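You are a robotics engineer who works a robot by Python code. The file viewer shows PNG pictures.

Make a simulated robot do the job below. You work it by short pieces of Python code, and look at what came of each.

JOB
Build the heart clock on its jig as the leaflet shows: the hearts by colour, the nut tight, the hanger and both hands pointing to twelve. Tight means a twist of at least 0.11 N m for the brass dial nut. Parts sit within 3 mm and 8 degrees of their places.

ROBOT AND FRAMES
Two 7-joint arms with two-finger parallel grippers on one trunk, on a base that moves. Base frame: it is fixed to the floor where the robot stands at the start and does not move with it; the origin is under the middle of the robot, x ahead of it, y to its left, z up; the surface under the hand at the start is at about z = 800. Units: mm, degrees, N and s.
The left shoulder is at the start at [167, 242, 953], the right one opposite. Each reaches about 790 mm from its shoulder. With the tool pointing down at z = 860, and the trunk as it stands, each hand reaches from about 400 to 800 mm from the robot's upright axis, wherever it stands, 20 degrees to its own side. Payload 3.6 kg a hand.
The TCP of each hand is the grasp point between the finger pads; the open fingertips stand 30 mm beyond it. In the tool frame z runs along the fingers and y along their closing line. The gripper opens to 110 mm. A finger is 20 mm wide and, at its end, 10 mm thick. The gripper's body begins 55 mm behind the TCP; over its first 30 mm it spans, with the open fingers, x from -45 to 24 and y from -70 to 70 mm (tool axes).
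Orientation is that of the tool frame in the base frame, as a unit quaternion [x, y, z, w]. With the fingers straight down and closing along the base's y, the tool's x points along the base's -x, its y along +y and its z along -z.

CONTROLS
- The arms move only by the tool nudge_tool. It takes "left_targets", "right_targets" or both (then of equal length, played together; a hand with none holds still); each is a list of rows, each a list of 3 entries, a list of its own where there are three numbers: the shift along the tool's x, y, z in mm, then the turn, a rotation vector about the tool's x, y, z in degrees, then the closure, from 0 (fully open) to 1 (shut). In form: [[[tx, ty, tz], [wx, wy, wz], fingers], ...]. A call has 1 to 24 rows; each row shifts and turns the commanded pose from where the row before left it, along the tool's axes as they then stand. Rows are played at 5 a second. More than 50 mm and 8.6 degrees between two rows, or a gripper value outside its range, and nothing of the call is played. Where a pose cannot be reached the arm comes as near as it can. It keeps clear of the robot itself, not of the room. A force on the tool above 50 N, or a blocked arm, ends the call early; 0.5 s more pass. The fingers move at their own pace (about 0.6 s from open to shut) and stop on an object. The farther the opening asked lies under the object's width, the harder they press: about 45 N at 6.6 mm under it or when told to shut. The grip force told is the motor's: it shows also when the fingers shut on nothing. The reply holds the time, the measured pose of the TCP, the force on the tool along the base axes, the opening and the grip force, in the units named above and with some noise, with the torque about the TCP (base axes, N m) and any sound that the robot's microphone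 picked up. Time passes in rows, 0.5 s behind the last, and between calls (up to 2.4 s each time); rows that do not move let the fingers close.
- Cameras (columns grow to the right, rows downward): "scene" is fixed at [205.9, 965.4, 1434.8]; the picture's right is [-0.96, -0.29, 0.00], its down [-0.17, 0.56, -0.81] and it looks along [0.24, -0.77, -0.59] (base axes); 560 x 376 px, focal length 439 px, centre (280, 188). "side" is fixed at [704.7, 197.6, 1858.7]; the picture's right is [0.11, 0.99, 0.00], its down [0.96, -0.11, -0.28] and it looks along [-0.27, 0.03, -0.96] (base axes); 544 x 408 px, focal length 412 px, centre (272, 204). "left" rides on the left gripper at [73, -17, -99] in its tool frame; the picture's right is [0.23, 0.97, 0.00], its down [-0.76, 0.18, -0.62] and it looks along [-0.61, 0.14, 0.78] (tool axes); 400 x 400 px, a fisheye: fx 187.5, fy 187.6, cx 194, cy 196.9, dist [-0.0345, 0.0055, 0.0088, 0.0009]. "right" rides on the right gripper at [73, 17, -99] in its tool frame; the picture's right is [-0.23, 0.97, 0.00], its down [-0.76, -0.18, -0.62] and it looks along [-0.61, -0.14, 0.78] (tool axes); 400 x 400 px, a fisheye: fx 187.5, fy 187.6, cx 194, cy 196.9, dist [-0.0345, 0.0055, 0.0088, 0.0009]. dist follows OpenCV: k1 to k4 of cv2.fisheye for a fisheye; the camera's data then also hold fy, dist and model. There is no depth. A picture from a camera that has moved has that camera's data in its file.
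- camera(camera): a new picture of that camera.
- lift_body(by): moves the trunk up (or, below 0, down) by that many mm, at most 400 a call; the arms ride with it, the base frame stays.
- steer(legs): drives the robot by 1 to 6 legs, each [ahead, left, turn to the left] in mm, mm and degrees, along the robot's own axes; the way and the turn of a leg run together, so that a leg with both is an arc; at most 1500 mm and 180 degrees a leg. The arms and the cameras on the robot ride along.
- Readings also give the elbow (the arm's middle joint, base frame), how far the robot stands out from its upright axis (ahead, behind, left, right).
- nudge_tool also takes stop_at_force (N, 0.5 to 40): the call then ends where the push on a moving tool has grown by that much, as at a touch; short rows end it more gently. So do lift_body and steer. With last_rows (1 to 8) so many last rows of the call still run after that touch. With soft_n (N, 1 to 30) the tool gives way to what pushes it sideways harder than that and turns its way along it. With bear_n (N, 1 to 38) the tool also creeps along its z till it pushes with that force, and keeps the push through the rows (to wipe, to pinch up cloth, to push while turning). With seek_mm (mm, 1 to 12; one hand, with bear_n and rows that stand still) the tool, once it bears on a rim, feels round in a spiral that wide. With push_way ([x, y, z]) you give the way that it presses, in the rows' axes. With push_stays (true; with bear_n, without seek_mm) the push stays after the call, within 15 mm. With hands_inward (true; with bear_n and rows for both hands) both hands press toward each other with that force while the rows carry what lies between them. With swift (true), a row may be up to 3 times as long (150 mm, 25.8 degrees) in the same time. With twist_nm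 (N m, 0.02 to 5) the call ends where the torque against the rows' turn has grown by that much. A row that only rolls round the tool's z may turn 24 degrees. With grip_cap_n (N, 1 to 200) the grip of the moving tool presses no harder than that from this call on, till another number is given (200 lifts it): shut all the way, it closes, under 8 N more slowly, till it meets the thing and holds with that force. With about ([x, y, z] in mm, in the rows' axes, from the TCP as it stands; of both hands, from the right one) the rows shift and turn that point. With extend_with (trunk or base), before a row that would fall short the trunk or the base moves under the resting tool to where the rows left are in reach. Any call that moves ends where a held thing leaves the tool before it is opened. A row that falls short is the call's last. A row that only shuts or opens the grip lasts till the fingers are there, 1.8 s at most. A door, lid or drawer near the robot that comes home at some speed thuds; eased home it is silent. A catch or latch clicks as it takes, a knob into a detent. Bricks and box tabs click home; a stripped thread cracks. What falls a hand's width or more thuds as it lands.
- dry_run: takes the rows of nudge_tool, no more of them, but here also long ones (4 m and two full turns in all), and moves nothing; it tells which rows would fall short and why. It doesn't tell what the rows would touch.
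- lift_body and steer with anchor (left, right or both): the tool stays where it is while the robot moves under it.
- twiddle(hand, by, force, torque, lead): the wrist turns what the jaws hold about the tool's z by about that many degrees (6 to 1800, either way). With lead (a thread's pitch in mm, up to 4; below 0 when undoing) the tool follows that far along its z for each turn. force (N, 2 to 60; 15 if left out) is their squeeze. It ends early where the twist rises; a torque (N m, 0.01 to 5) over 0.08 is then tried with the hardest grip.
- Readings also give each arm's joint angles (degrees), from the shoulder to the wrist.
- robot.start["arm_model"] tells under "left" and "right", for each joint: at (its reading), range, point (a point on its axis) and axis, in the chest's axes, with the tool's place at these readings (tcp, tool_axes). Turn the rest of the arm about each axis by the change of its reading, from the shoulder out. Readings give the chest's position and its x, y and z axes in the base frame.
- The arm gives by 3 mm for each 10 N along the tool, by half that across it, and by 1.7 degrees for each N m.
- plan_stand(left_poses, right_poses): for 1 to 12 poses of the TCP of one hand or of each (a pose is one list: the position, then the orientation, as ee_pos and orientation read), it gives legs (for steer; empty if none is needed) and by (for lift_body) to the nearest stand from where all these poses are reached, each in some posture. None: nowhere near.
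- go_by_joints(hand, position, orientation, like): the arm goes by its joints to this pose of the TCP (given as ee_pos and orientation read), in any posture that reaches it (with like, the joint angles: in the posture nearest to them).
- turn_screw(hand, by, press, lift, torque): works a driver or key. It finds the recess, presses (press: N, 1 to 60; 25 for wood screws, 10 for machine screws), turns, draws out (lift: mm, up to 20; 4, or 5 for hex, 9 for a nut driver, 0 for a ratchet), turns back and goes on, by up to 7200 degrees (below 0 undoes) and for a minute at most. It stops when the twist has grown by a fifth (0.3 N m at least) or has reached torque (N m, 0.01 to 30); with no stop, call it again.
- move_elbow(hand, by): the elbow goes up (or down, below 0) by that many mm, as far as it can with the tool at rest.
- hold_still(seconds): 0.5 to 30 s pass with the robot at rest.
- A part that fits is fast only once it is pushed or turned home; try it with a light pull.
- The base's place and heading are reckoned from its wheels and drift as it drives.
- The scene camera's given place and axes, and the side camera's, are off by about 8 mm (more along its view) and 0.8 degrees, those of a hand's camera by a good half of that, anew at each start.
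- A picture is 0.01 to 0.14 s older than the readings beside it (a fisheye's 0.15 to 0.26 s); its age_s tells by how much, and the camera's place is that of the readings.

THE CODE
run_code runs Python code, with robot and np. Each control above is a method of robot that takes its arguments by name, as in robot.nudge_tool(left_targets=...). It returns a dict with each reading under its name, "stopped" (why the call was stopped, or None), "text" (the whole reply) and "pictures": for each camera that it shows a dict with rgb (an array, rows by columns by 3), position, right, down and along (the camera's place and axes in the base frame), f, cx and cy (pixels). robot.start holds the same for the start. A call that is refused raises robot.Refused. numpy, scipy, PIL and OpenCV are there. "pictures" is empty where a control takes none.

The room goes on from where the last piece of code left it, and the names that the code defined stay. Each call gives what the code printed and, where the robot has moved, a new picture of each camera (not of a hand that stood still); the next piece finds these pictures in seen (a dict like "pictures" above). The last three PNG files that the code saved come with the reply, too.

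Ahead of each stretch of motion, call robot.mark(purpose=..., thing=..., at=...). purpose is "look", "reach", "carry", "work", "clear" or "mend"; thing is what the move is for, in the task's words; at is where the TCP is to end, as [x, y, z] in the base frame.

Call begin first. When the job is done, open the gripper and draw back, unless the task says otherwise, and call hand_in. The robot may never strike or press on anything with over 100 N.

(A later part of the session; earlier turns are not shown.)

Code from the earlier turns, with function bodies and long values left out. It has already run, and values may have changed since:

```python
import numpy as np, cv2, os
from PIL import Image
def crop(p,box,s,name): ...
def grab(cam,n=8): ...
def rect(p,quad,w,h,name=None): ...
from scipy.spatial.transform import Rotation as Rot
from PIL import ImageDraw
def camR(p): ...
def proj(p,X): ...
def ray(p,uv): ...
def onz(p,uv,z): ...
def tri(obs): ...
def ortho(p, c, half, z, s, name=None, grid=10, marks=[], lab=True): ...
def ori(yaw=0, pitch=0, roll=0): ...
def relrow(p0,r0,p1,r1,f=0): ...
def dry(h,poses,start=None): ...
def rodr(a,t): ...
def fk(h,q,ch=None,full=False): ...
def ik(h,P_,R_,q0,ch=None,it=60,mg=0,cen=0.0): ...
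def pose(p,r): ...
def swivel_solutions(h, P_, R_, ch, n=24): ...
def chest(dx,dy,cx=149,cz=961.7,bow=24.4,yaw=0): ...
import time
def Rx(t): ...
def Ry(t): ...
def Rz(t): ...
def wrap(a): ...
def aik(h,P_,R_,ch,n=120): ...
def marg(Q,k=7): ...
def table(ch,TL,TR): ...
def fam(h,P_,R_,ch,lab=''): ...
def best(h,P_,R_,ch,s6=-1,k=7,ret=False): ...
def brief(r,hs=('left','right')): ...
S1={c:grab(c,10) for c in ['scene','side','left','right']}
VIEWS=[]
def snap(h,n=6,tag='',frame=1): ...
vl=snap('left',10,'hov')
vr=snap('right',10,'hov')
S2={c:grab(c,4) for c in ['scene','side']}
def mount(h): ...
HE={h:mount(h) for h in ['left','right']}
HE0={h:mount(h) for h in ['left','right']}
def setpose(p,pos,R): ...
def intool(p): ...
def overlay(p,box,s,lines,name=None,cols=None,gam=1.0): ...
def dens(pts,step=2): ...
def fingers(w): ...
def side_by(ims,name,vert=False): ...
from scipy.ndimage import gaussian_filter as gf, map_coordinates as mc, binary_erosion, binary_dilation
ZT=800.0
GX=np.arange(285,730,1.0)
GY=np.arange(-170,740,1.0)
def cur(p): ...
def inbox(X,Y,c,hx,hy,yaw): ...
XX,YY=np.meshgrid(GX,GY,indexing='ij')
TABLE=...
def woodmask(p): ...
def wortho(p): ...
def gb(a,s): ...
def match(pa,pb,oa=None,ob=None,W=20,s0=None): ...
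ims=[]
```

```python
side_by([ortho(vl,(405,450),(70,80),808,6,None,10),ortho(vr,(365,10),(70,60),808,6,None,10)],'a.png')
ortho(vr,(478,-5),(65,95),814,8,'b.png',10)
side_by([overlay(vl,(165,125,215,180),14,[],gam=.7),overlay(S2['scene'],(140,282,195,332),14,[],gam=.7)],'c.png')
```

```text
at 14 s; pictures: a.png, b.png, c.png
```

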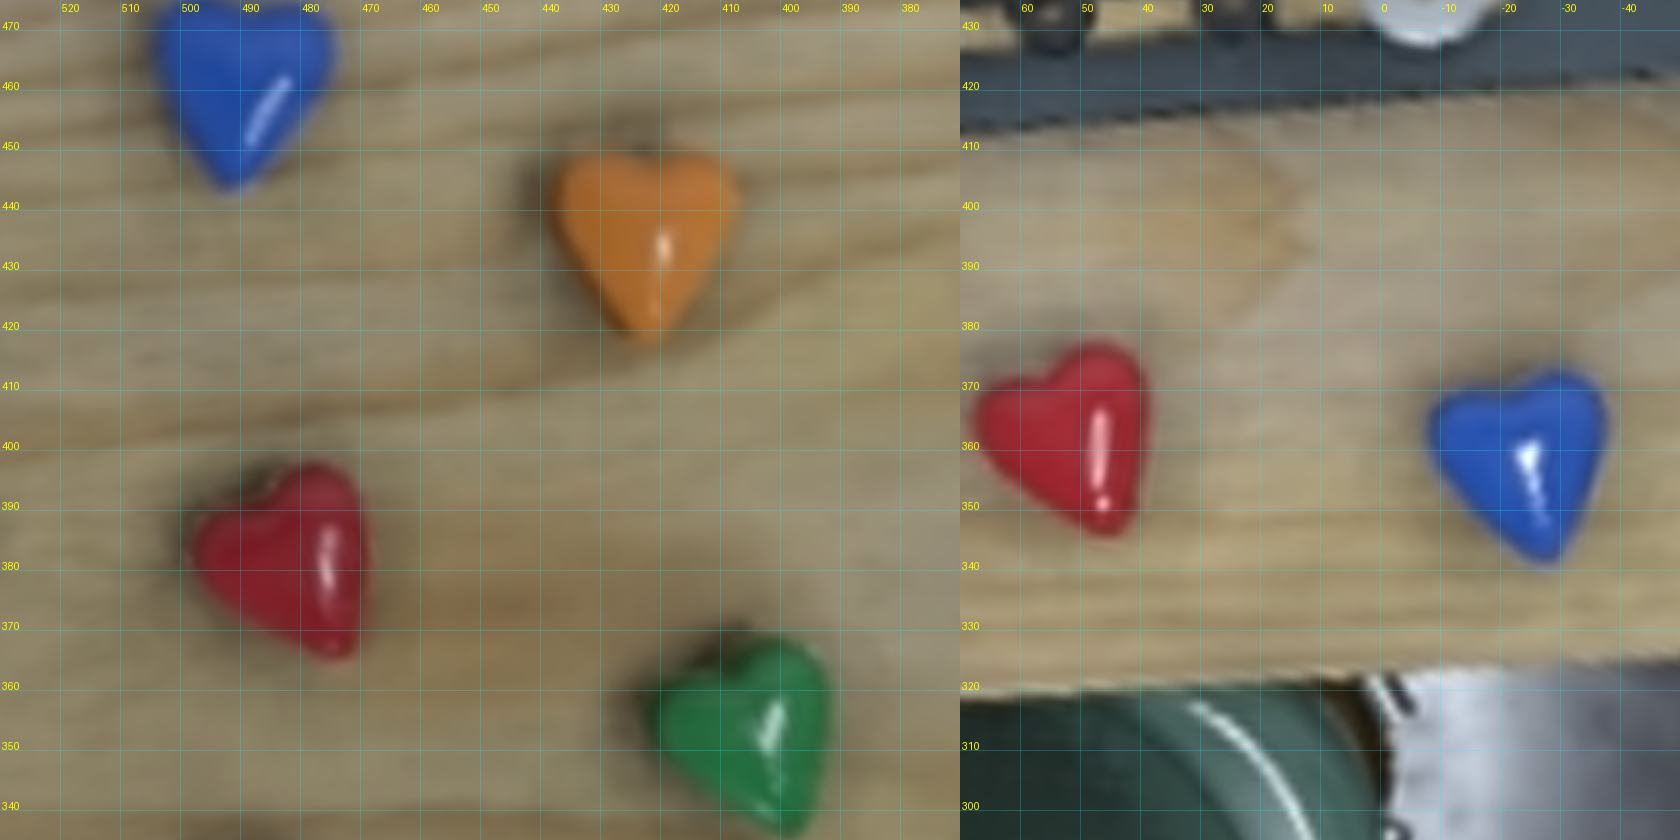

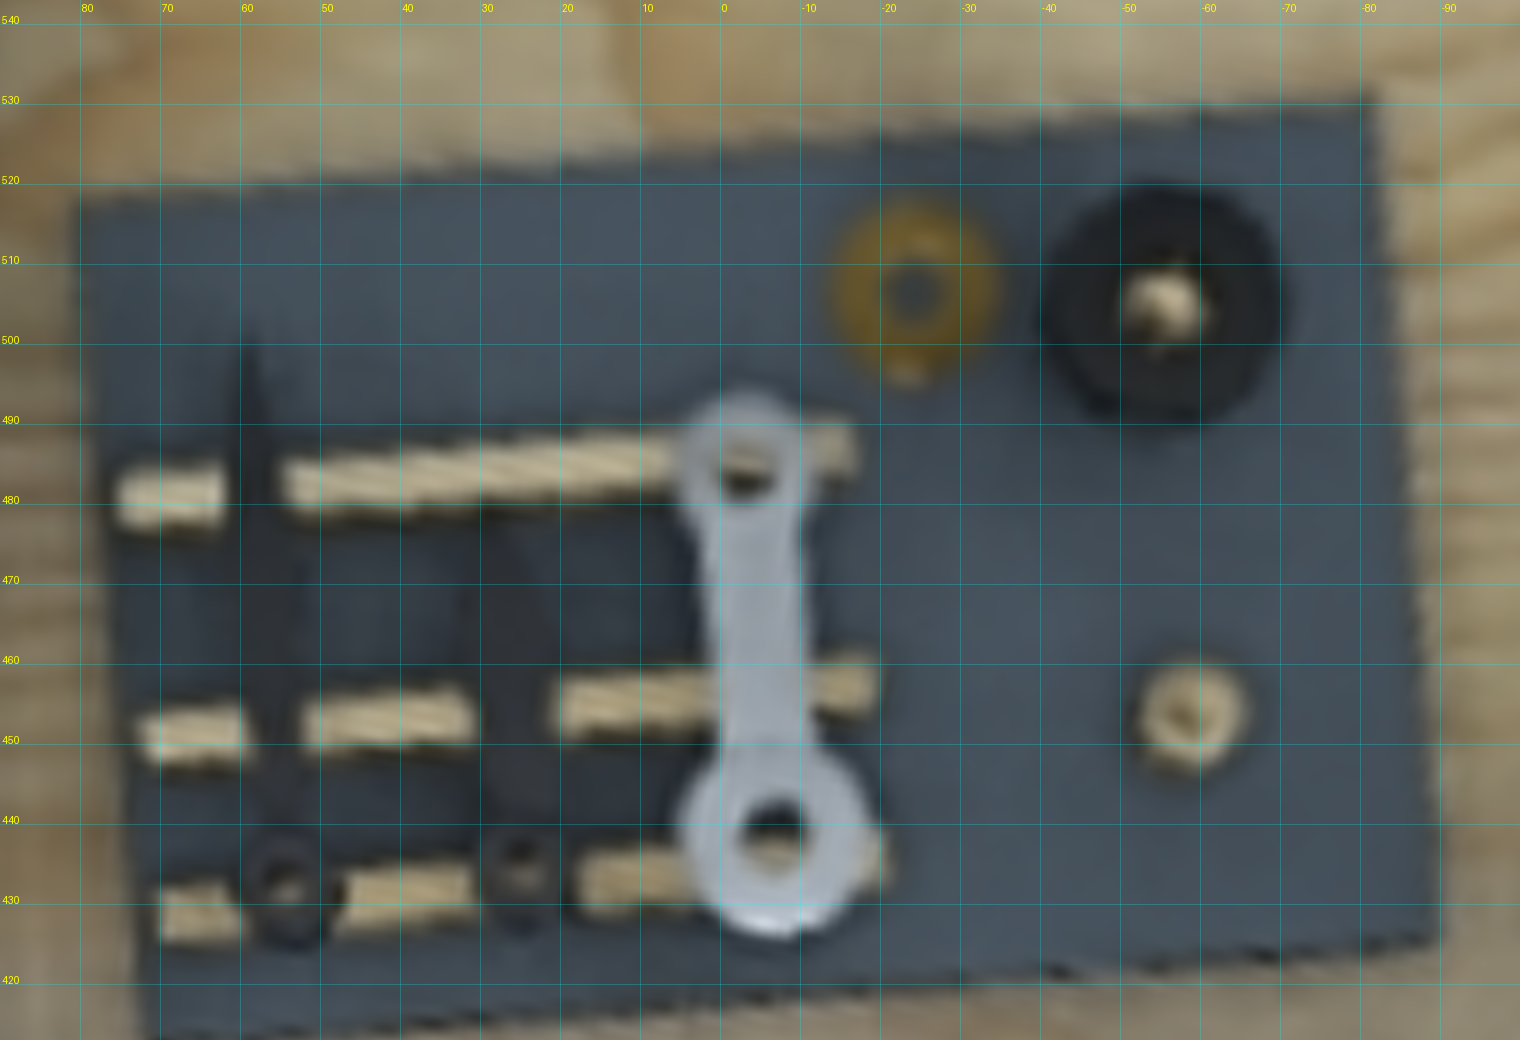

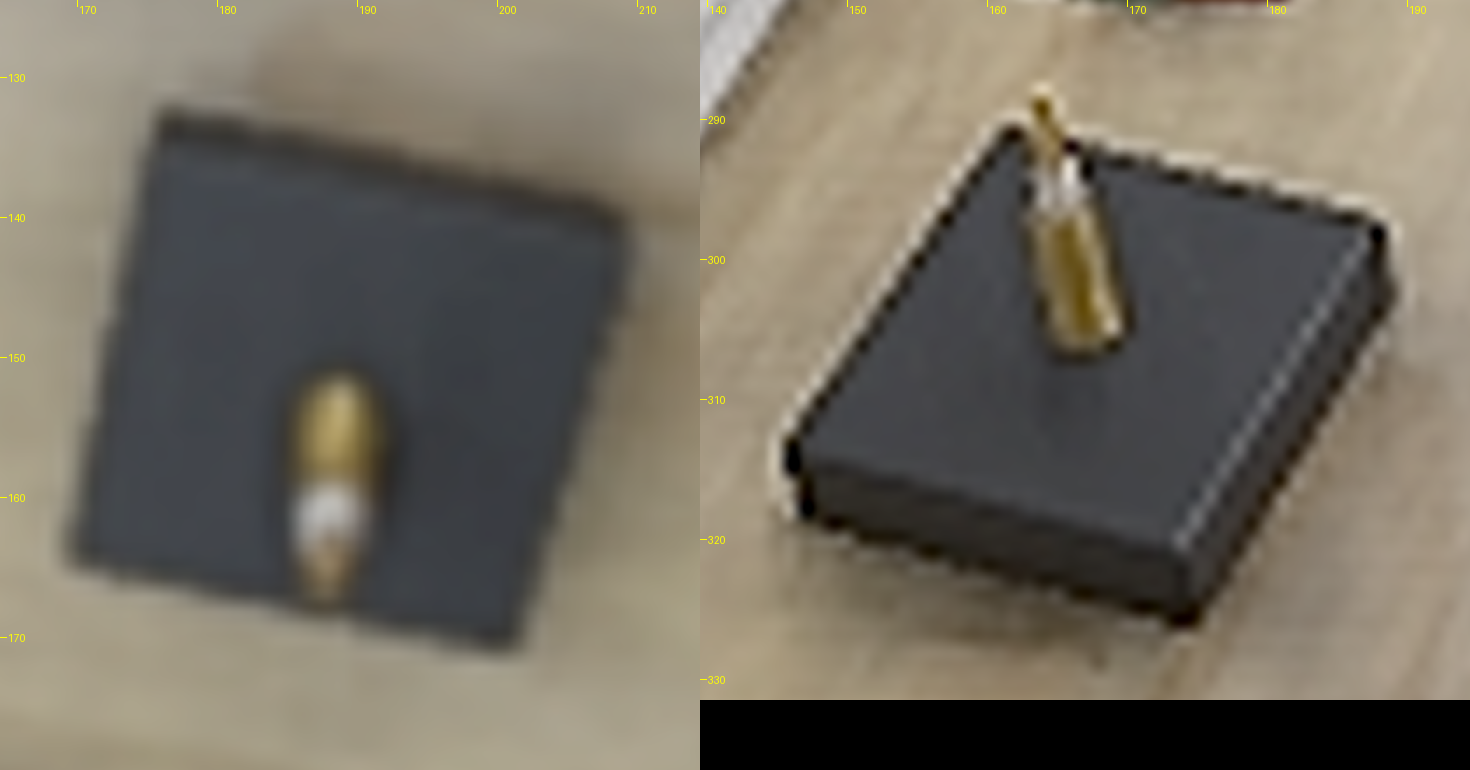

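```python
PAR={};SIG={};PAR0={};ENT={}
def setp(**k):
    for a,v in k.items():
        v,s=v if isinstance(v,tuple) else (v,20.)
        PAR[a]=float(v);PAR0[a]=float(v);SIG[a]=s
def rot2(a): a=np.radians(a); return np.array([[np.cos(a),-np.sin(a)],[np.sin(a),np.cos(a)]])
def place(pts,nrm,x,y,a,zs,ins=None):
    R=rot2(a); n=nrm@R.T; P_=pts@R.T+[x,y]
    return np.array([np.c_[P_-n*(ins[i] if ins is not None else 0),np.full(len(P_),z)] for i,z in enumerate(zs)]),n
def rectp(hx,hy,nx,ny,m=.9):
    a=np.linspace(-m,m,nx);b=np.linspace(-m,m,ny);o=np.ones
    pts=np.vstack([np.c_[o(ny)*hx,b*hy],np.c_[-a*hx,o(nx)*hy],np.c_[-o(ny)*hx,-b*hy],np.c_[a*hx,-o(nx)*hy]])
    return pts,np.repeat([[1.,0],[0,1],[-1,0],[0,-1]],[ny,nx,ny,nx],0)
def circp(r,n=20,a0=0,a1=360):
    t=np.radians(np.linspace(a0,a1,n,endpoint=(a1-a0)<359)); u=np.c_[np.cos(t),np.sin(t)]; return u*r,u
def heartp(R,b,a,c,r,bulge,n=1):
    # +x toward lobes
    d=np.array([a+c,b]); L=np.hypot(*d); an=np.degrees(np.arctan2(d[1],d[0])+np.arccos(-(R-r)/L))
    p1,n1=circp(R,8*n,-25,an-5); p1=p1+[a,b]; nn=np.array([np.cos(np.radians(an)),np.sin(np.radians(an))]); A=np.array([a,b])+R*nn;B=np.array([-c,0])+r*nn
    t=np.linspace(.08,.92,7*n)[:,None]; p2=A+(B-A)*t+nn*bulge*4*t*(1-t); n2=np.tile(nn,(len(t),1))
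    p3,n3=circp(r,2*n,an+15,170); p3=p3+[-c,0]
    P_=np.vstack([p1,p2,p3]);N=np.vstack([n1,n2,n3]); return np.vstack([P_,P_[::-1]*[1,-1]]),np.vstack([N,N[::-1]*[1,-1]])
def ent(name,pars,fun,feat,inv=False,thr=15,w=1.,ok=None,on=None):
    ENT[name]=dict(pars=pars,fun=fun,feat=np.array(feat,float),inv=inv,thr=thr,w=w,ok=ok,on=on)
setp(zt=(800,3),jx=462,jy=222,ja=(3.4,5),jhx=131,jhy=121,jz=(809,5),fx=455,fy=222,fo=35,fi=29,fz=(814,4),pa=64,pr=9,pz=(829,5))
ent('jig',['jx','jy','ja','jhx','jhy','jz','zt'],lambda x,y,a,hx,hy,z,zt:place(*rectp(hx,hy,30,30,.96),x,y,a,[zt,z]),[-1,0,0.3],thr=25)
ent('frameo',['fx','fy','ja','fo','fz','jz'],lambda x,y,a,h,z,z0:place(*rectp(h,h,12,12,.85),x,y,a,[z0,z]),[1,0,-1],thr=15)
ent('framei',['fx','fy','ja','fi','fz','jz'],lambda x,y,a,h,z,z0:(lambda p,n:place(p,-n,x,y,a,[z0,z]))(*rectp(h,h,10,10,.75)),[1,0,-1],thr=15)
for i,(sx,sy) in enumerate([(1,1),(1,-1),(-1,-1),(-1,1)]):
    ent('post%d'%i,['fx','fy','ja','pa','pr','pz','jz'],lambda x,y,a,d,r,z,z0,sx=sx,sy=sy:(lambda p,n:place(p+[sx*d,sy*d],n,x,y,a,[z0,z]))(*circp(r,16)),[1,0,-1],thr=15)
setp(tx=475,ty=-5,ta=(4,5),thx=55,thy=85,tz=(805,4))
ent('tray',['tx','ty','ta','thx','thy','tz','zt'],lambda x,y,a,hx,hy,z,zt:place(*rectp(hx,hy,14,22,.92),x,y,a,[zt,z]),[-1,0,.3],thr=25)
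setp(ex=331,ey=-168,ea=(3.4,5))
ent('edge',['ex','ey','ea','zt'],lambda x,y,a,z:place(np.vstack([np.c_[np.zeros(40),np.linspace(10,760,40)],np.c_[np.linspace(10,260,14),np.zeros(14)]]),np.repeat([[-1.,0],[0,-1]],[40,14],0),x,y,a,[z-25,z]),[1,0,-.7],thr=25,ok=lambda k:k==1)
setp(hR=(8,2),hb=(7,2),ha=(5,.01),hc=(14,3),hr=(2.5,1),hu=(0.5,1),hz1=(7,3),hz2=(11,3),hin=(3,2))
HEARTS={'r1':(566,452,-17),'g1':(500,402,-33),'b1':(464,490,-5),'o1':(447,566,3),'o2':(437,421,-2),'o3':(385,556,-2),'r2':(383,481,30),'g2':(353,403,25),'r3':(363,51,25),'b2':(359,-24,13),'g3':(369,-102,27),'b3':(435,-130,10)}
CF={'r':[1,-1,0],'g':[-1,1,0],'b':[-1,0,1],'o':[1,-.6,-.4]}
HP=['hR','hb','ha','hc','hr','hu','hz1','hz2','hin']
def heartfun(x,y,a,z0,R,b,aa,c,r,u,z1,z2,ins): return place(*heartp(R,b,aa,c,r,u),x,y,a,[z0,z0+z1,z0+z2],[0,0,ins])
for k,(x,y,a) in HEARTS.items():
    setp(**{k+'x':x,k+'y':y,k+'a':(a,30)}); ent(k,[k+'x',k+'y',k+'a','zt']+HP,heartfun,CF[k[0]],thr=18,w=.7)
setp(mx=538,my=531,ma=(0,10),mh=(28,3),mz=(16,4))
ent('mov',['mx','my','ma','mh','mz','zt'],lambda x,y,a,h,z,z0:place(*rectp(h,h,12,12,.85),x,y,a,[z0,z0+z]),[-1,0,0],thr=30)
setp(nx=317,ny=488,nr=(12,3),nh=(8,3))
ent('nut',['nx','ny','nr','nh','zt'],lambda x,y,r,h,z0:place(*circp(r,20),x,y,0,[z0,z0+h]),[.5,.3,-1],thr=12,w=.5)
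setp(dx=697,dy=-30,dr=(110,5),dz=(822,6),dth=(6,2))
ent('dial',['dx','dy','dr','dz','dth'],lambda x,y,r,z,t:place(*circp(r,72),x,y,0,[z-t,z]),[-.3,0,1],thr=25,ok=lambda k:k==1)
def gripmask(p):
    if 'gm' not in p:
        m=np.zeros(p['rgb'].shape[:2],np.uint8)
        if p['cam'] in HE:
            q=intool(p); w=p['read'][p['cam']+'_grip_width']/2
            for s in (1,-1):
                for (z0,z1,t) in [(0,32,13),(-60,8,22)]:
                    pts=np.array([[x,s*y,z] for x in (-13,13) for y in (w-3,w+t) for z in np.linspace(z0,z1,5)])
                    cv2.fillConvexPoly(m,cv2.convexHull(np.round(proj(q,pts)).astype(np.int32)),1)
            b=np.round(proj(q,dens([[22,-85,-51],[22,85,-51]]))).astype(np.int32); cv2.fillPoly(m,[np.vstack([b,[[399,b[-1,1]],[399,399],[0,399],[0,b[0,1]]]]).astype(np.int32)],1)
            v,u=np.mgrid[:400,:400]; m[np.hypot(u-199.5,v-199.5)>198]=1
            m=cv2.dilate(m,np.ones((5,5),np.uint8))
        m[:3]=1;m[-3:]=1;m[:,:3]=1;m[:,-3:]=1; p['gm']=m
    return p['gm']
def silh(q,e,par=PAR):
    G,n=e['fun'](*[par[k] for k in e['pars']]); C=q['position']; zr=G[0,0,2]
    s=(C[2]-zr)/(C[2]-G[...,2]); ext=((C[:2]+(G[...,:2]-C[:2])*s[...,None])*n).sum(-1); k=ext.argmax(0); i=np.arange(G.shape[1])
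    return G[k,i],n,k,i
def edgefind(p,uv,nn,feat,R,thr):
    t=np.arange(-R-2.5,R+2.51,.25); S=uv[:,None]+t[None,:,None]*nn[:,None]; tg=np.c_[-nn[:,1],nn[:,0]]
    F=(p['f32']@feat).astype(np.float32); pr=0
    for o in (-.7,0,.7):
        S2=(S+o*tg[:,None]).astype(np.float32); pr=pr+cv2.remap(F,S2[...,0],S2[...,1],cv2.INTER_CUBIC)/3
    g=-gf(pr,(0,1.6),order=(0,1))*4; gg=g.copy(); gg[:,np.abs(t)>R]=-1e9; j=gg.argmax(1); I=np.arange(len(uv))
    wn=np.clip(g-.35*g[I,j][:,None],0,None)*(np.abs(t[None]-t[j][:,None])<1.5); d=(wn*t).sum(1)/(wn.sum(1)+1e-9)
    con=pr[I,j-7]-pr[I,j+7]; ok=(con>thr)&(np.abs(t[j])<R-.1)
    return d,ok
def measure(p,name,R=2.5):
    e=ENT[name]; q=cur(p); X,n,k,i=silh(q,e); uv=proj(q,X); tg=proj(q,X+np.c_[-n[:,1],n[:,0],0*n[:,0]]*.3)-uv; no=proj(q,X+np.c_[n,0*n[:,0]]*.3)-uv
    nn=np.c_[tg[:,1],-tg[:,0]]; nn/=np.linalg.norm(nn,axis=1,keepdims=True); nn*=np.sign((nn*no).sum(1))[:,None]
    gm=gripmask(p); H,W=gm.shape; ui=np.round(uv).astype(int); vis=(ui[:,0]>=0)&(ui[:,0]<W)&(ui[:,1]>=0)&(ui[:,1]<H); vis[vis]=gm[ui[vis,1],ui[vis,0]]==0
    vis&=(X-q['position'])@q['along']>20
    if e['ok']: vis&=e['ok'](k)
    if vis.sum()<3: return None
    uv,nn,k,i=uv[vis],nn[vis],k[vis],i[vis]; d,ok=edgefind(p,uv,nn,e['feat'],R,e['thr'])
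    if ok.sum()<3: return None
    return dict(v=p,e=name,k=k[ok],i=i[ok],uv=(uv+nn*d[:,None])[ok],nn=nn[ok],d=d[ok])
def show(p,names,box=None,s=3,name=None,ms=None,gam=.8):
    q=cur(p); box=box or (0,0,p['rgb'].shape[1],min(p['rgb'].shape[0],260 if p['cam'] in HE else 999))
    im=overlay(q,box,s,[],gam=gam); d=ImageDraw.Draw(im)
    for nme in names:
        X=silh(q,ENT[nme])[0]
        for u,v in (proj(q,X)+.5-box[:2])*s: d.ellipse([u-1,v-1,u+1,v+1],fill=(255,0,255))
    for m in ms or []:
        if m['v'] is p:
            for u,v in (m['uv']+.5-box[:2])*s: d.ellipse([u-1,v-1,u+1,v+1],fill=(0,255,0))
    if name: im.save(name)
    return im
for p in VIEWS: p['pose']=(np.array(p['position']),camR(p))
side_by([show(vl,ENT,s=2.2),show(vr,ENT,s=2.2)],'a.png')
side_by([show(VIEWS[6],ENT,(120,110,360,370),3.5),show(VIEWS[7],ENT,(110,140,420,390),3.2)],'b.png')
```

```text
at 14 s; pictures: a.png, b.png
```

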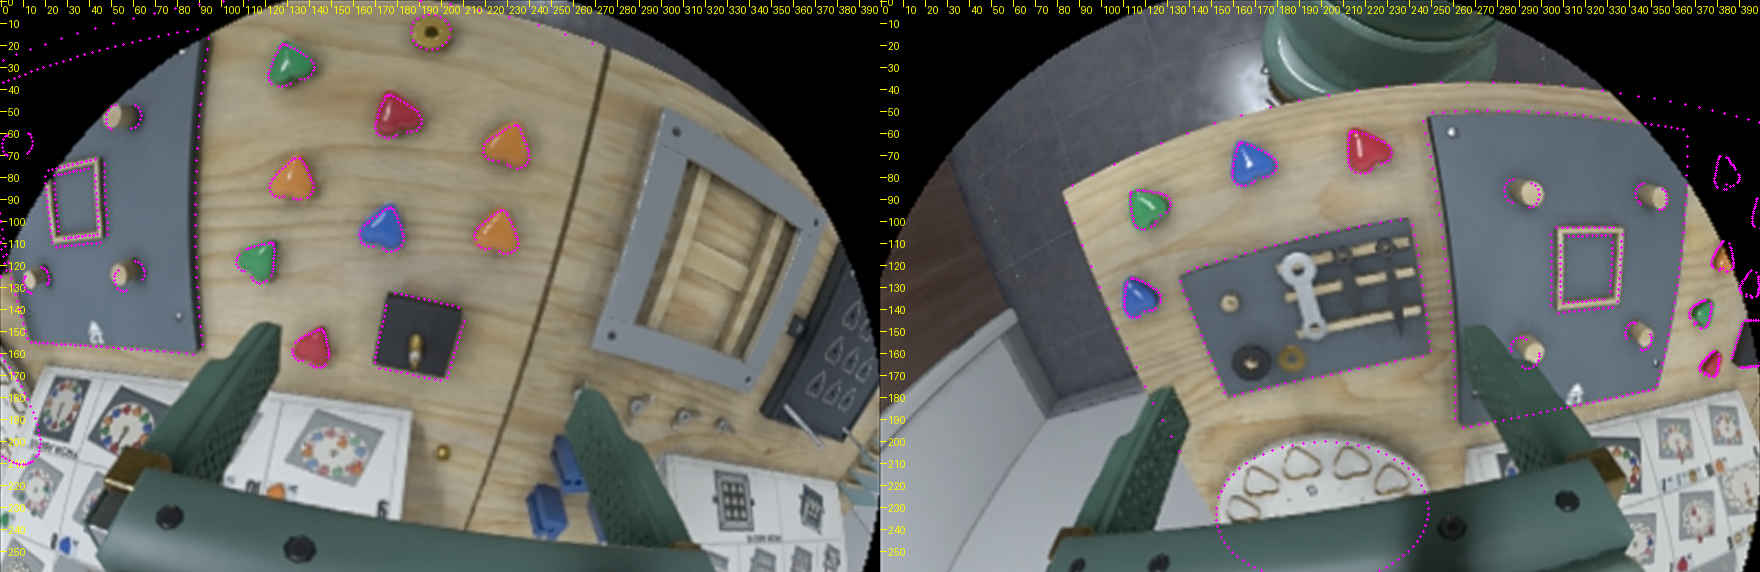

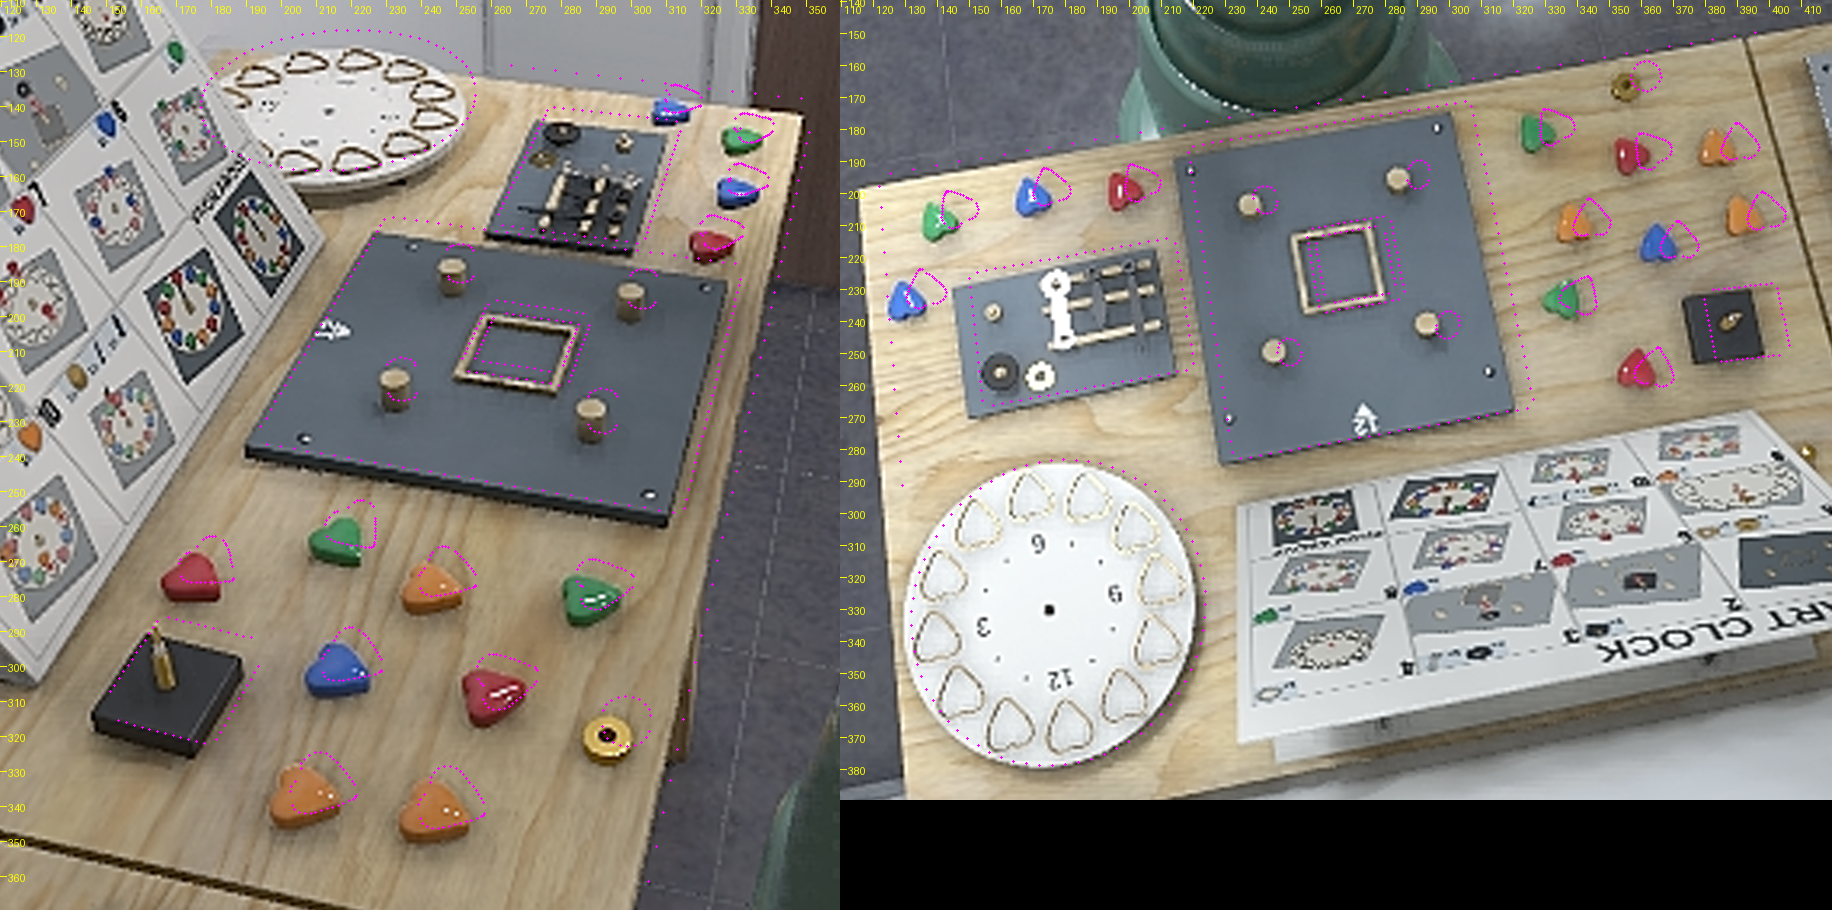

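```python
setp(fy0=(0,.3),f0x=(0,6),f0y=(0,6),f0a=(0,.5))
for h in 'lr': setp(**{h+'t%d'%i:(0,4) for i in range(3)},**{h+'r%d'%i+'_':(0,.45) for i in range(3)})
def hep(h): return [h[0]+'t%d'%i for i in range(3)]+[h[0]+'r%d_'%i for i in range(3)]
def hefun(h,v): return HE0[h][0]+v[:3], Rot.from_rotvec(np.radians(v[3:6])).as_matrix()@HE0[h][1]
def toolread(p):
    h=p['cam'];r=p['read']; R1=Rot.from_quat(r[h+'_orientation']); R2=Rot.from_matrix(camR(p)@HE0[h][1].T); Rm=Rot.concatenate([R1,R2]).mean()
    return (np.array(r[h+'_ee_pos'])+p['position']-Rm.apply(HE0[h][0]))/2,Rm
def toolpose(p):
    h=p['cam']; R=p['pose'][1]@HE[h][1].T; return p['pose'][0]-R@HE[h][0],Rot.from_matrix(R)
def fingpts(w,o):
    X=[];T=[];N=[]
    for s in (1,-1):
        y=s*(w/2+o)
        for x in np.linspace(-7.5,7.5,7): X.append([x,y,30]);T.append([1,0,0]);N.append([0,-s,.5])
        for z in np.linspace(0,27,8): X.append([-10,y,z]);T.append([0,0,1]);N.append([-.5,-s,0])
        for d in (1.2,2.2,3.2): X.append([10,y+s*d,30]);T.append([0,1,0]);N.append([1,0,1])
    return np.array(X,float),np.array(T,float),np.array(N,float)
def fmeasure(p,R=2.5):
    q=intool(p); w=p['read'][p['cam']+'_grip_width']; X,T,N=fingpts(w,PAR['fy0']); uv=proj(q,X); tg=proj(q,X+T*.3)-uv; no=proj(q,X+N*.3)-uv
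    nn=np.c_[tg[:,1],-tg[:,0]]; nn/=np.linalg.norm(nn,axis=1,keepdims=True); nn*=np.sign((nn*no).sum(1))[:,None]
    d,ok=edgefind(p,uv,nn,np.array([-1.,0,0]),R,35)
    return dict(v=p,e='fing',i=np.nonzero(ok)[0],uv=(uv+nn*d[:,None])[ok],nn=nn[ok],w=w,d=d[ok])
def solve(ms,free,fviews,iters=4,sp=.3,verbose=True,prior=True):
    free=list(free); idx={k:i for i,k in enumerate(free)}; n0=len(free); vi={p['id']:n0+6*j for j,p in enumerate(fviews)}; N=n0+6*len(fviews)
    def vpose(p,d): return p['pose'][0]+d[:3],(Rot.from_rotvec(np.radians(d[3:])).as_matrix()@p['pose'][1] if d[3:].any() else p['pose'][1])
    blocks=[]
    for m in ms:
        p=m['v']
        if m['e']=='fing':
            def f(v,d,m=m,p=p): return ((proj(setpose(p,*hefun(p['cam'],v)),fingpts(m['w'],v[6])[0][m['i']])-m['uv'])*m['nn']).sum(1)/.3
            blocks.append((hep(p['cam'])+['fy0'],None,f,True,m))
        else:
            e=ENT[m['e']]; sc=e['w']/sp*(1 if p['cam'] in HE else .6)
            def f(v,d,m=m,p=p,e=e,sc=sc): return ((proj(setpose(p,*vpose(p,d)),e['fun'](*v)[0][m['k'],m['i']])-m['uv'])*m['nn']).sum(1)*sc
            blocks.append((e['pars'],p,f,True,m))
    for p in fviews:
        if p['cam'] in HE:
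            tp,tr=p.get('tr') or p.setdefault('tr',toolread(p))
            def f(v,d,p=p,tp=tp,tr=tr):
                c,R=vpose(p,d); a,B=hefun(p['cam'],v); Rt=R@B.T; t=c-Rt@a
                if p['frame']==0: Z=Rot.from_euler('z',v[8],degrees=True); tp=Z.apply(tp)+[v[6],v[7],0]; tr=Z*tr
                return np.r_[(t-tp)/.35,(Rot.from_matrix(Rt)*tr.inv()).as_rotvec(degrees=True)/.05]
            blocks.append((hep(p['cam'])+['f0x','f0y','f0a'],p,f,False,None))
        else:
            def f(v,d,p=p): c,R=vpose(p,d); return np.r_[(c-p['position'])/15,Rot.from_matrix(R@camR(p).T).as_rotvec(degrees=True)/1.5]
            blocks.append(([],p,f,False,None))
    for it in range(iters):
        H=np.zeros((N,N));g=np.zeros(N);cost=0;z6=np.zeros(6)
        for pars,p,f,rob,m in blocks:
            v=np.array([PAR[k] for k in pars]); r=f(v,z6); cols=[];J=[]
            if m is not None: m['r']=r
            if not len(r): continue
            for j,k in enumerate(pars):
                if k in idx: v2=v.copy();v2[j]+=.02;J.append((f(v2,z6)-r)/.02);cols.append(idx[k])
            if p is not None and p['id'] in vi:
                for j in range(6): d=z6.copy();d[j]=.01;J.append((f(v,d)-r)/.01);cols.append(vi[p['id']]+j)
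            if not cols: continue
            J=np.array(J).T; w=1/(1+(r/(1.5 if it else 4))**2) if rob else np.ones(len(r)); 
            if rob: w=w*.35
            cost+=(w*r*r).sum(); H[np.ix_(cols,cols)]+=J.T@(J*w[:,None]); g[cols]+=J.T@(w*r)
        for k,i in idx.items(): H[i,i]+=1/SIG[k]**2; g[i]+=(PAR[k]-PAR0[k])/SIG[k]**2
        st=-np.linalg.solve(H+1e-6*np.eye(N),g)
        for k,i in idx.items(): PAR[k]+=st[i]
        for p in fviews: p['pose']=vpose(p,st[vi[p['id']]:vi[p['id']]+6])
        for h in HE: HE[h]=hefun(h,np.array([PAR[k] for k in hep(h)]))
    sd=np.sqrt(np.diag(np.linalg.inv(H+1e-6*np.eye(N))))
    if verbose: print('cost %.0f n %d medres %.2f'%(cost,sum(len(m['uv']) for m in ms),np.median(np.abs(np.concatenate([m['r'] for m in ms])))*sp))
    return {k:sd[i] for k,i in idx.items()}
def meas_all(views,names,R,fing=True):
    ms=[]
    for p in views:
        p.pop('gm',None)
        for n in names:
            if n in p.get('skip',()): continue
            m=measure(p,n,R)
            if m: ms.append(m)
        if fing and p['cam'] in HE and p['read'][p['cam']+'_grip_force']<2: ms.append(fmeasure(p,R))
    return ms
# rough start for the fixed cameras
for p,du in [(VIEWS[6],(-3.7,4.5)),(VIEWS[7],(-6.5,3))]:
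    c,R=p['pose']; p['pose']=(c,R@Rot.from_rotvec([du[1]/p['f'],-du[0]/p['f'],0]).as_matrix())
t=time.time()
for R in (6,4,2.5,2):
    ms=meas_all(VIEWS,list(ENT),R); SD=solve(ms,PAR.keys(),VIEWS,3)
print(time.time()-t)
def pp(keys=None,SD={}): print(', '.join('%s=%.2f'%(k,PAR[k])+('±%.2f'%SD[k] if k in SD else '') for k in (keys or PAR)))
pp(None,SD)
for p in VIEWS:
    if p['cam'] in HE: a,b=toolpose(p); print(p['id'],p['cam'],(a-p['tr'][0]).round(2),(b*p['tr'][1].inv()).as_rotvec(degrees=True).round(2))
side_by([show(vl,ENT,s=2.2,ms=ms),show(vr,ENT,s=2.2,ms=ms)],'a.png')
side_by([show(VIEWS[6],ENT,(120,110,360,370),3.5,ms=ms),show(VIEWS[7],ENT,(110,140,420,390),3.2,ms=ms)],'b.png')
```

```text
cost 937 n 5892 medres 0.14
cost 799 n 5901 medres 0.13
cost 758 n 5884 medres 0.13
cost 734 n 5857 medres 0.13
28.03047013282776
zt=802.79±0.75, jx=459.85±0.52, jy=219.41±0.30, ja=3.25±0.07, jhx=130.33±0.15, jhy=120.53±0.15, jz=810.83±0.74, fx=450.24±0.49, fy=218.52±0.29, fo=34.19±0.13, fi=28.14±0.13, fz=817.73±0.75, pa=61.96±0.10, pr=7.88±0.11, pz=832.48±0.75, tx=473.08±0.57, ty=-9.77±0.39, ta=4.69±0.12, thx=55.57±0.17, thy=85.47±0.22, tz=805.40±0.93, ex=328.28±0.66, ey=-173.83±0.61, ea=3.28±0.07, hR=8.09±0.16, hb=5.80±0.18, ha=5.00±0.01, hc=11.76±0.57, hr=4.14±0.41, hu=0.72±0.16, hz1=6.45±0.35, hz2=9.47±1.25, hin=3.28±1.67, r1x=562.01±0.66, r1y=448.78±0.37, r1a=-14.98±1.69, g1x=496.61±0.59, g1y=399.79±0.35, g1a=-32.29±1.57, b1x=460.41±0.60, b1y=485.67±0.34, b1a=-6.11±1.53, o1x=445.71±0.63, o1y=560.38±0.38, o1a=6.55±1.59, o2x=434.95±0.57, o2y=418.41±0.33, o2a=0.82±1.52, o3x=383.90±0.61, o3y=550.89±0.38, o3a=-3.46±1.57, r2x=380.27±0.58, r2y=477.01±0.35, r2a=28.75±1.47, g2x=350.71±0.56, g2y=400.41±0.36, g2a=22.13±1.47, r3x=359.08±0.57, r3y=46.80±0.39, r3a=24.37±1.58, b2x=355.29±0.60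, b2y=-29.02±0.44, b2a=12.24±1.70, g3x=367.02±0.63, g3y=-108.49±0.52, g3a=19.92±1.79, b3x=432.51±0.66, b3y=-136.94±0.56, b3a=9.94±1.95, mx=535.65±0.62, my=524.98±0.34, ma=-0.32±0.34, mh=28.17±0.15, mz=10.34±0.54, nx=317.96±0.66, ny=485.90±0.47, nr=12.06±0.30, nh=3.64±1.46, dx=689.41±0.75, dy=-30.09±0.59, dr=109.82±0.37, dz=821.62±1.31, dth=6.00±2.00, fy0=0.66±0.23, f0x=-1.34±0.46, f0y=-0.54±0.55, f0a=-0.07±0.05, lt0=-1.58±0.37, lt1=-0.43±0.19, lt2=3.45±0.58, lr0_=0.50±0.05, lr1_=0.14±0.08, lr2_=0.24±0.06, rt0=1.85±0.39, rt1=-2.32±0.20, rt2=-2.45±0.59, rr0_=0.31±0.05, rr1_=0.38±0.06, rr2_=0.03±0.06
0 left [-0.81 -1.08 -0.12] [-0.03  0.   -0.02]
1 right [-1.28 -0.91 -0.04] [-0.02 -0.02 -0.12]
2 left [-0.02  0.52 -0.1 ] [0.08 0.01 0.04]
3 right [-0.21  0.38  0.01] [0.07 0.04 0.04]
4 left [ 0.02 -0.57  0.41] [-0.05 -0.01 -0.09]
5 right [ 0.23 -0.31 -0.25] [-0.04 -0.03  0.01]
at 14 s; pictures: a.png, b.png
```

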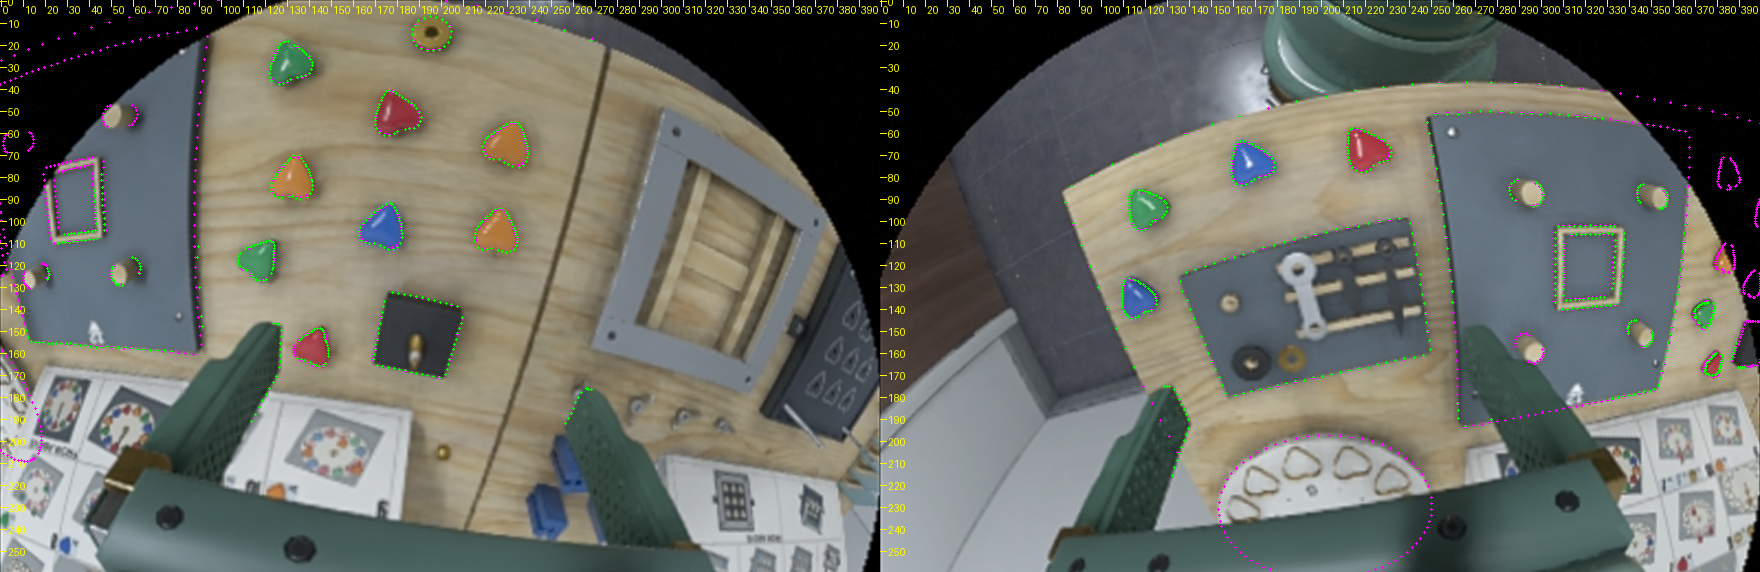

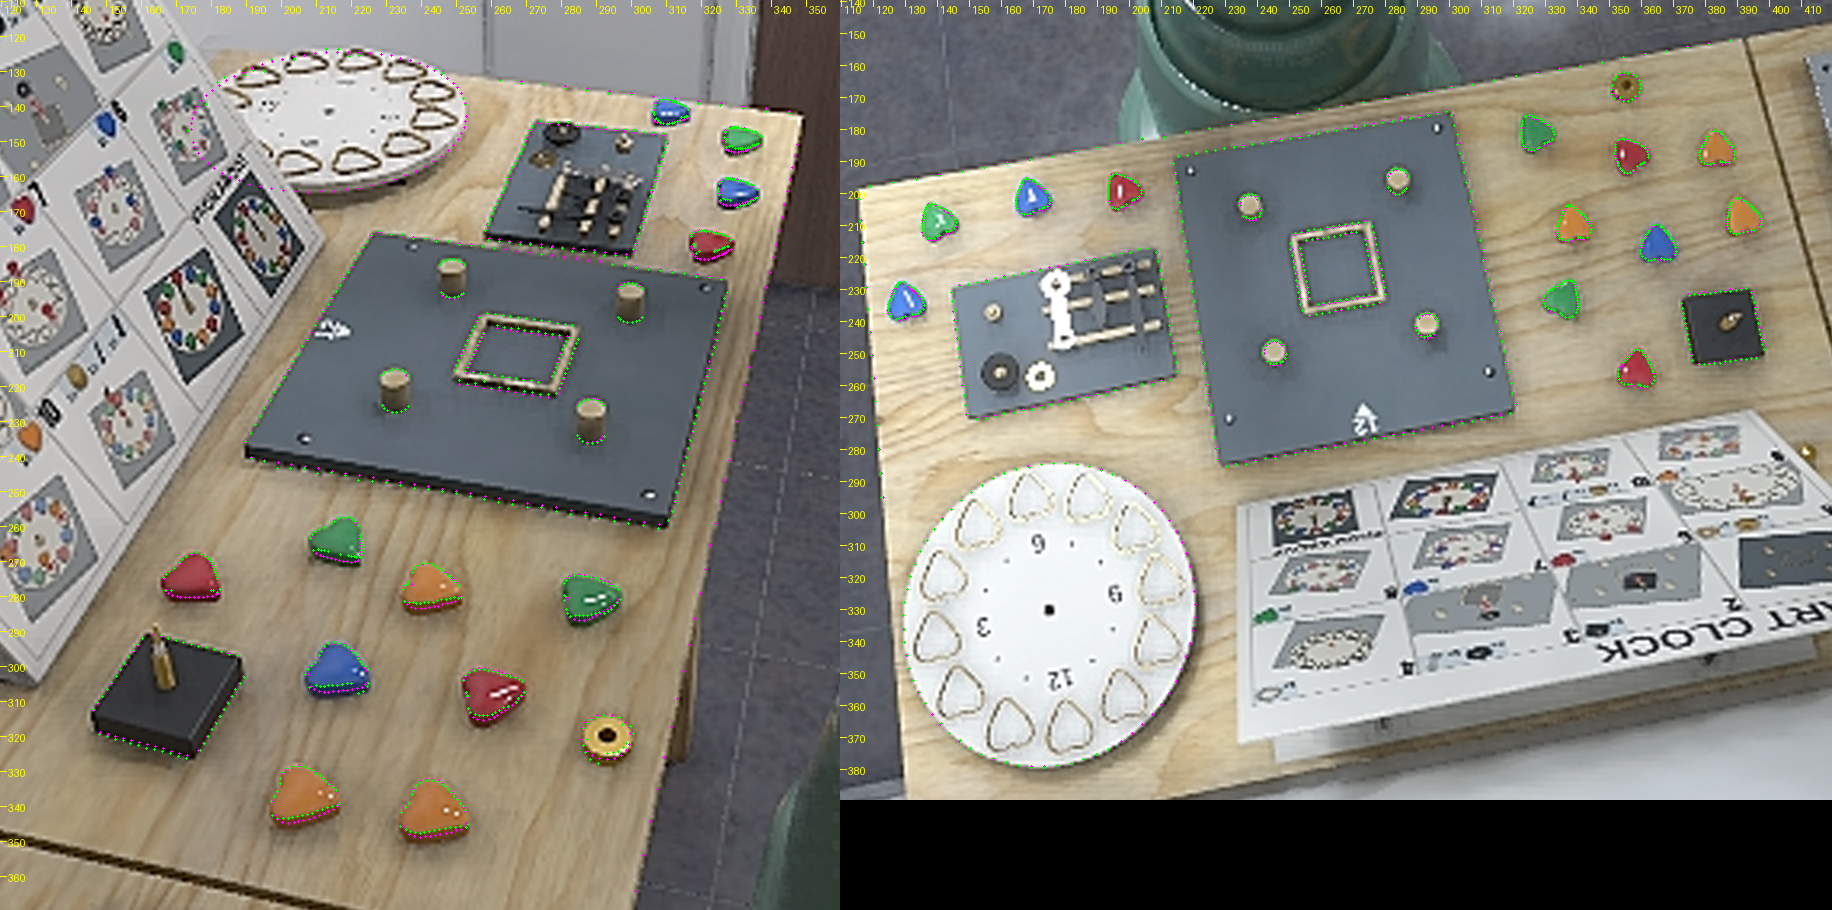

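```python
side_by([show(VIEWS[6],ENT,(140,260,230,332),11,ms=ms),show(vl,ENT,(150,85,222,178),9,ms=ms)],'a.png')
side_by([show(VIEWS[6],ENT,(240,135,320,262),9,ms=ms),show(vr,ENT,(235,70,355,170),9,ms=ms)],'b.png')
```

```text
at 14 s; pictures: a.png, b.png
```

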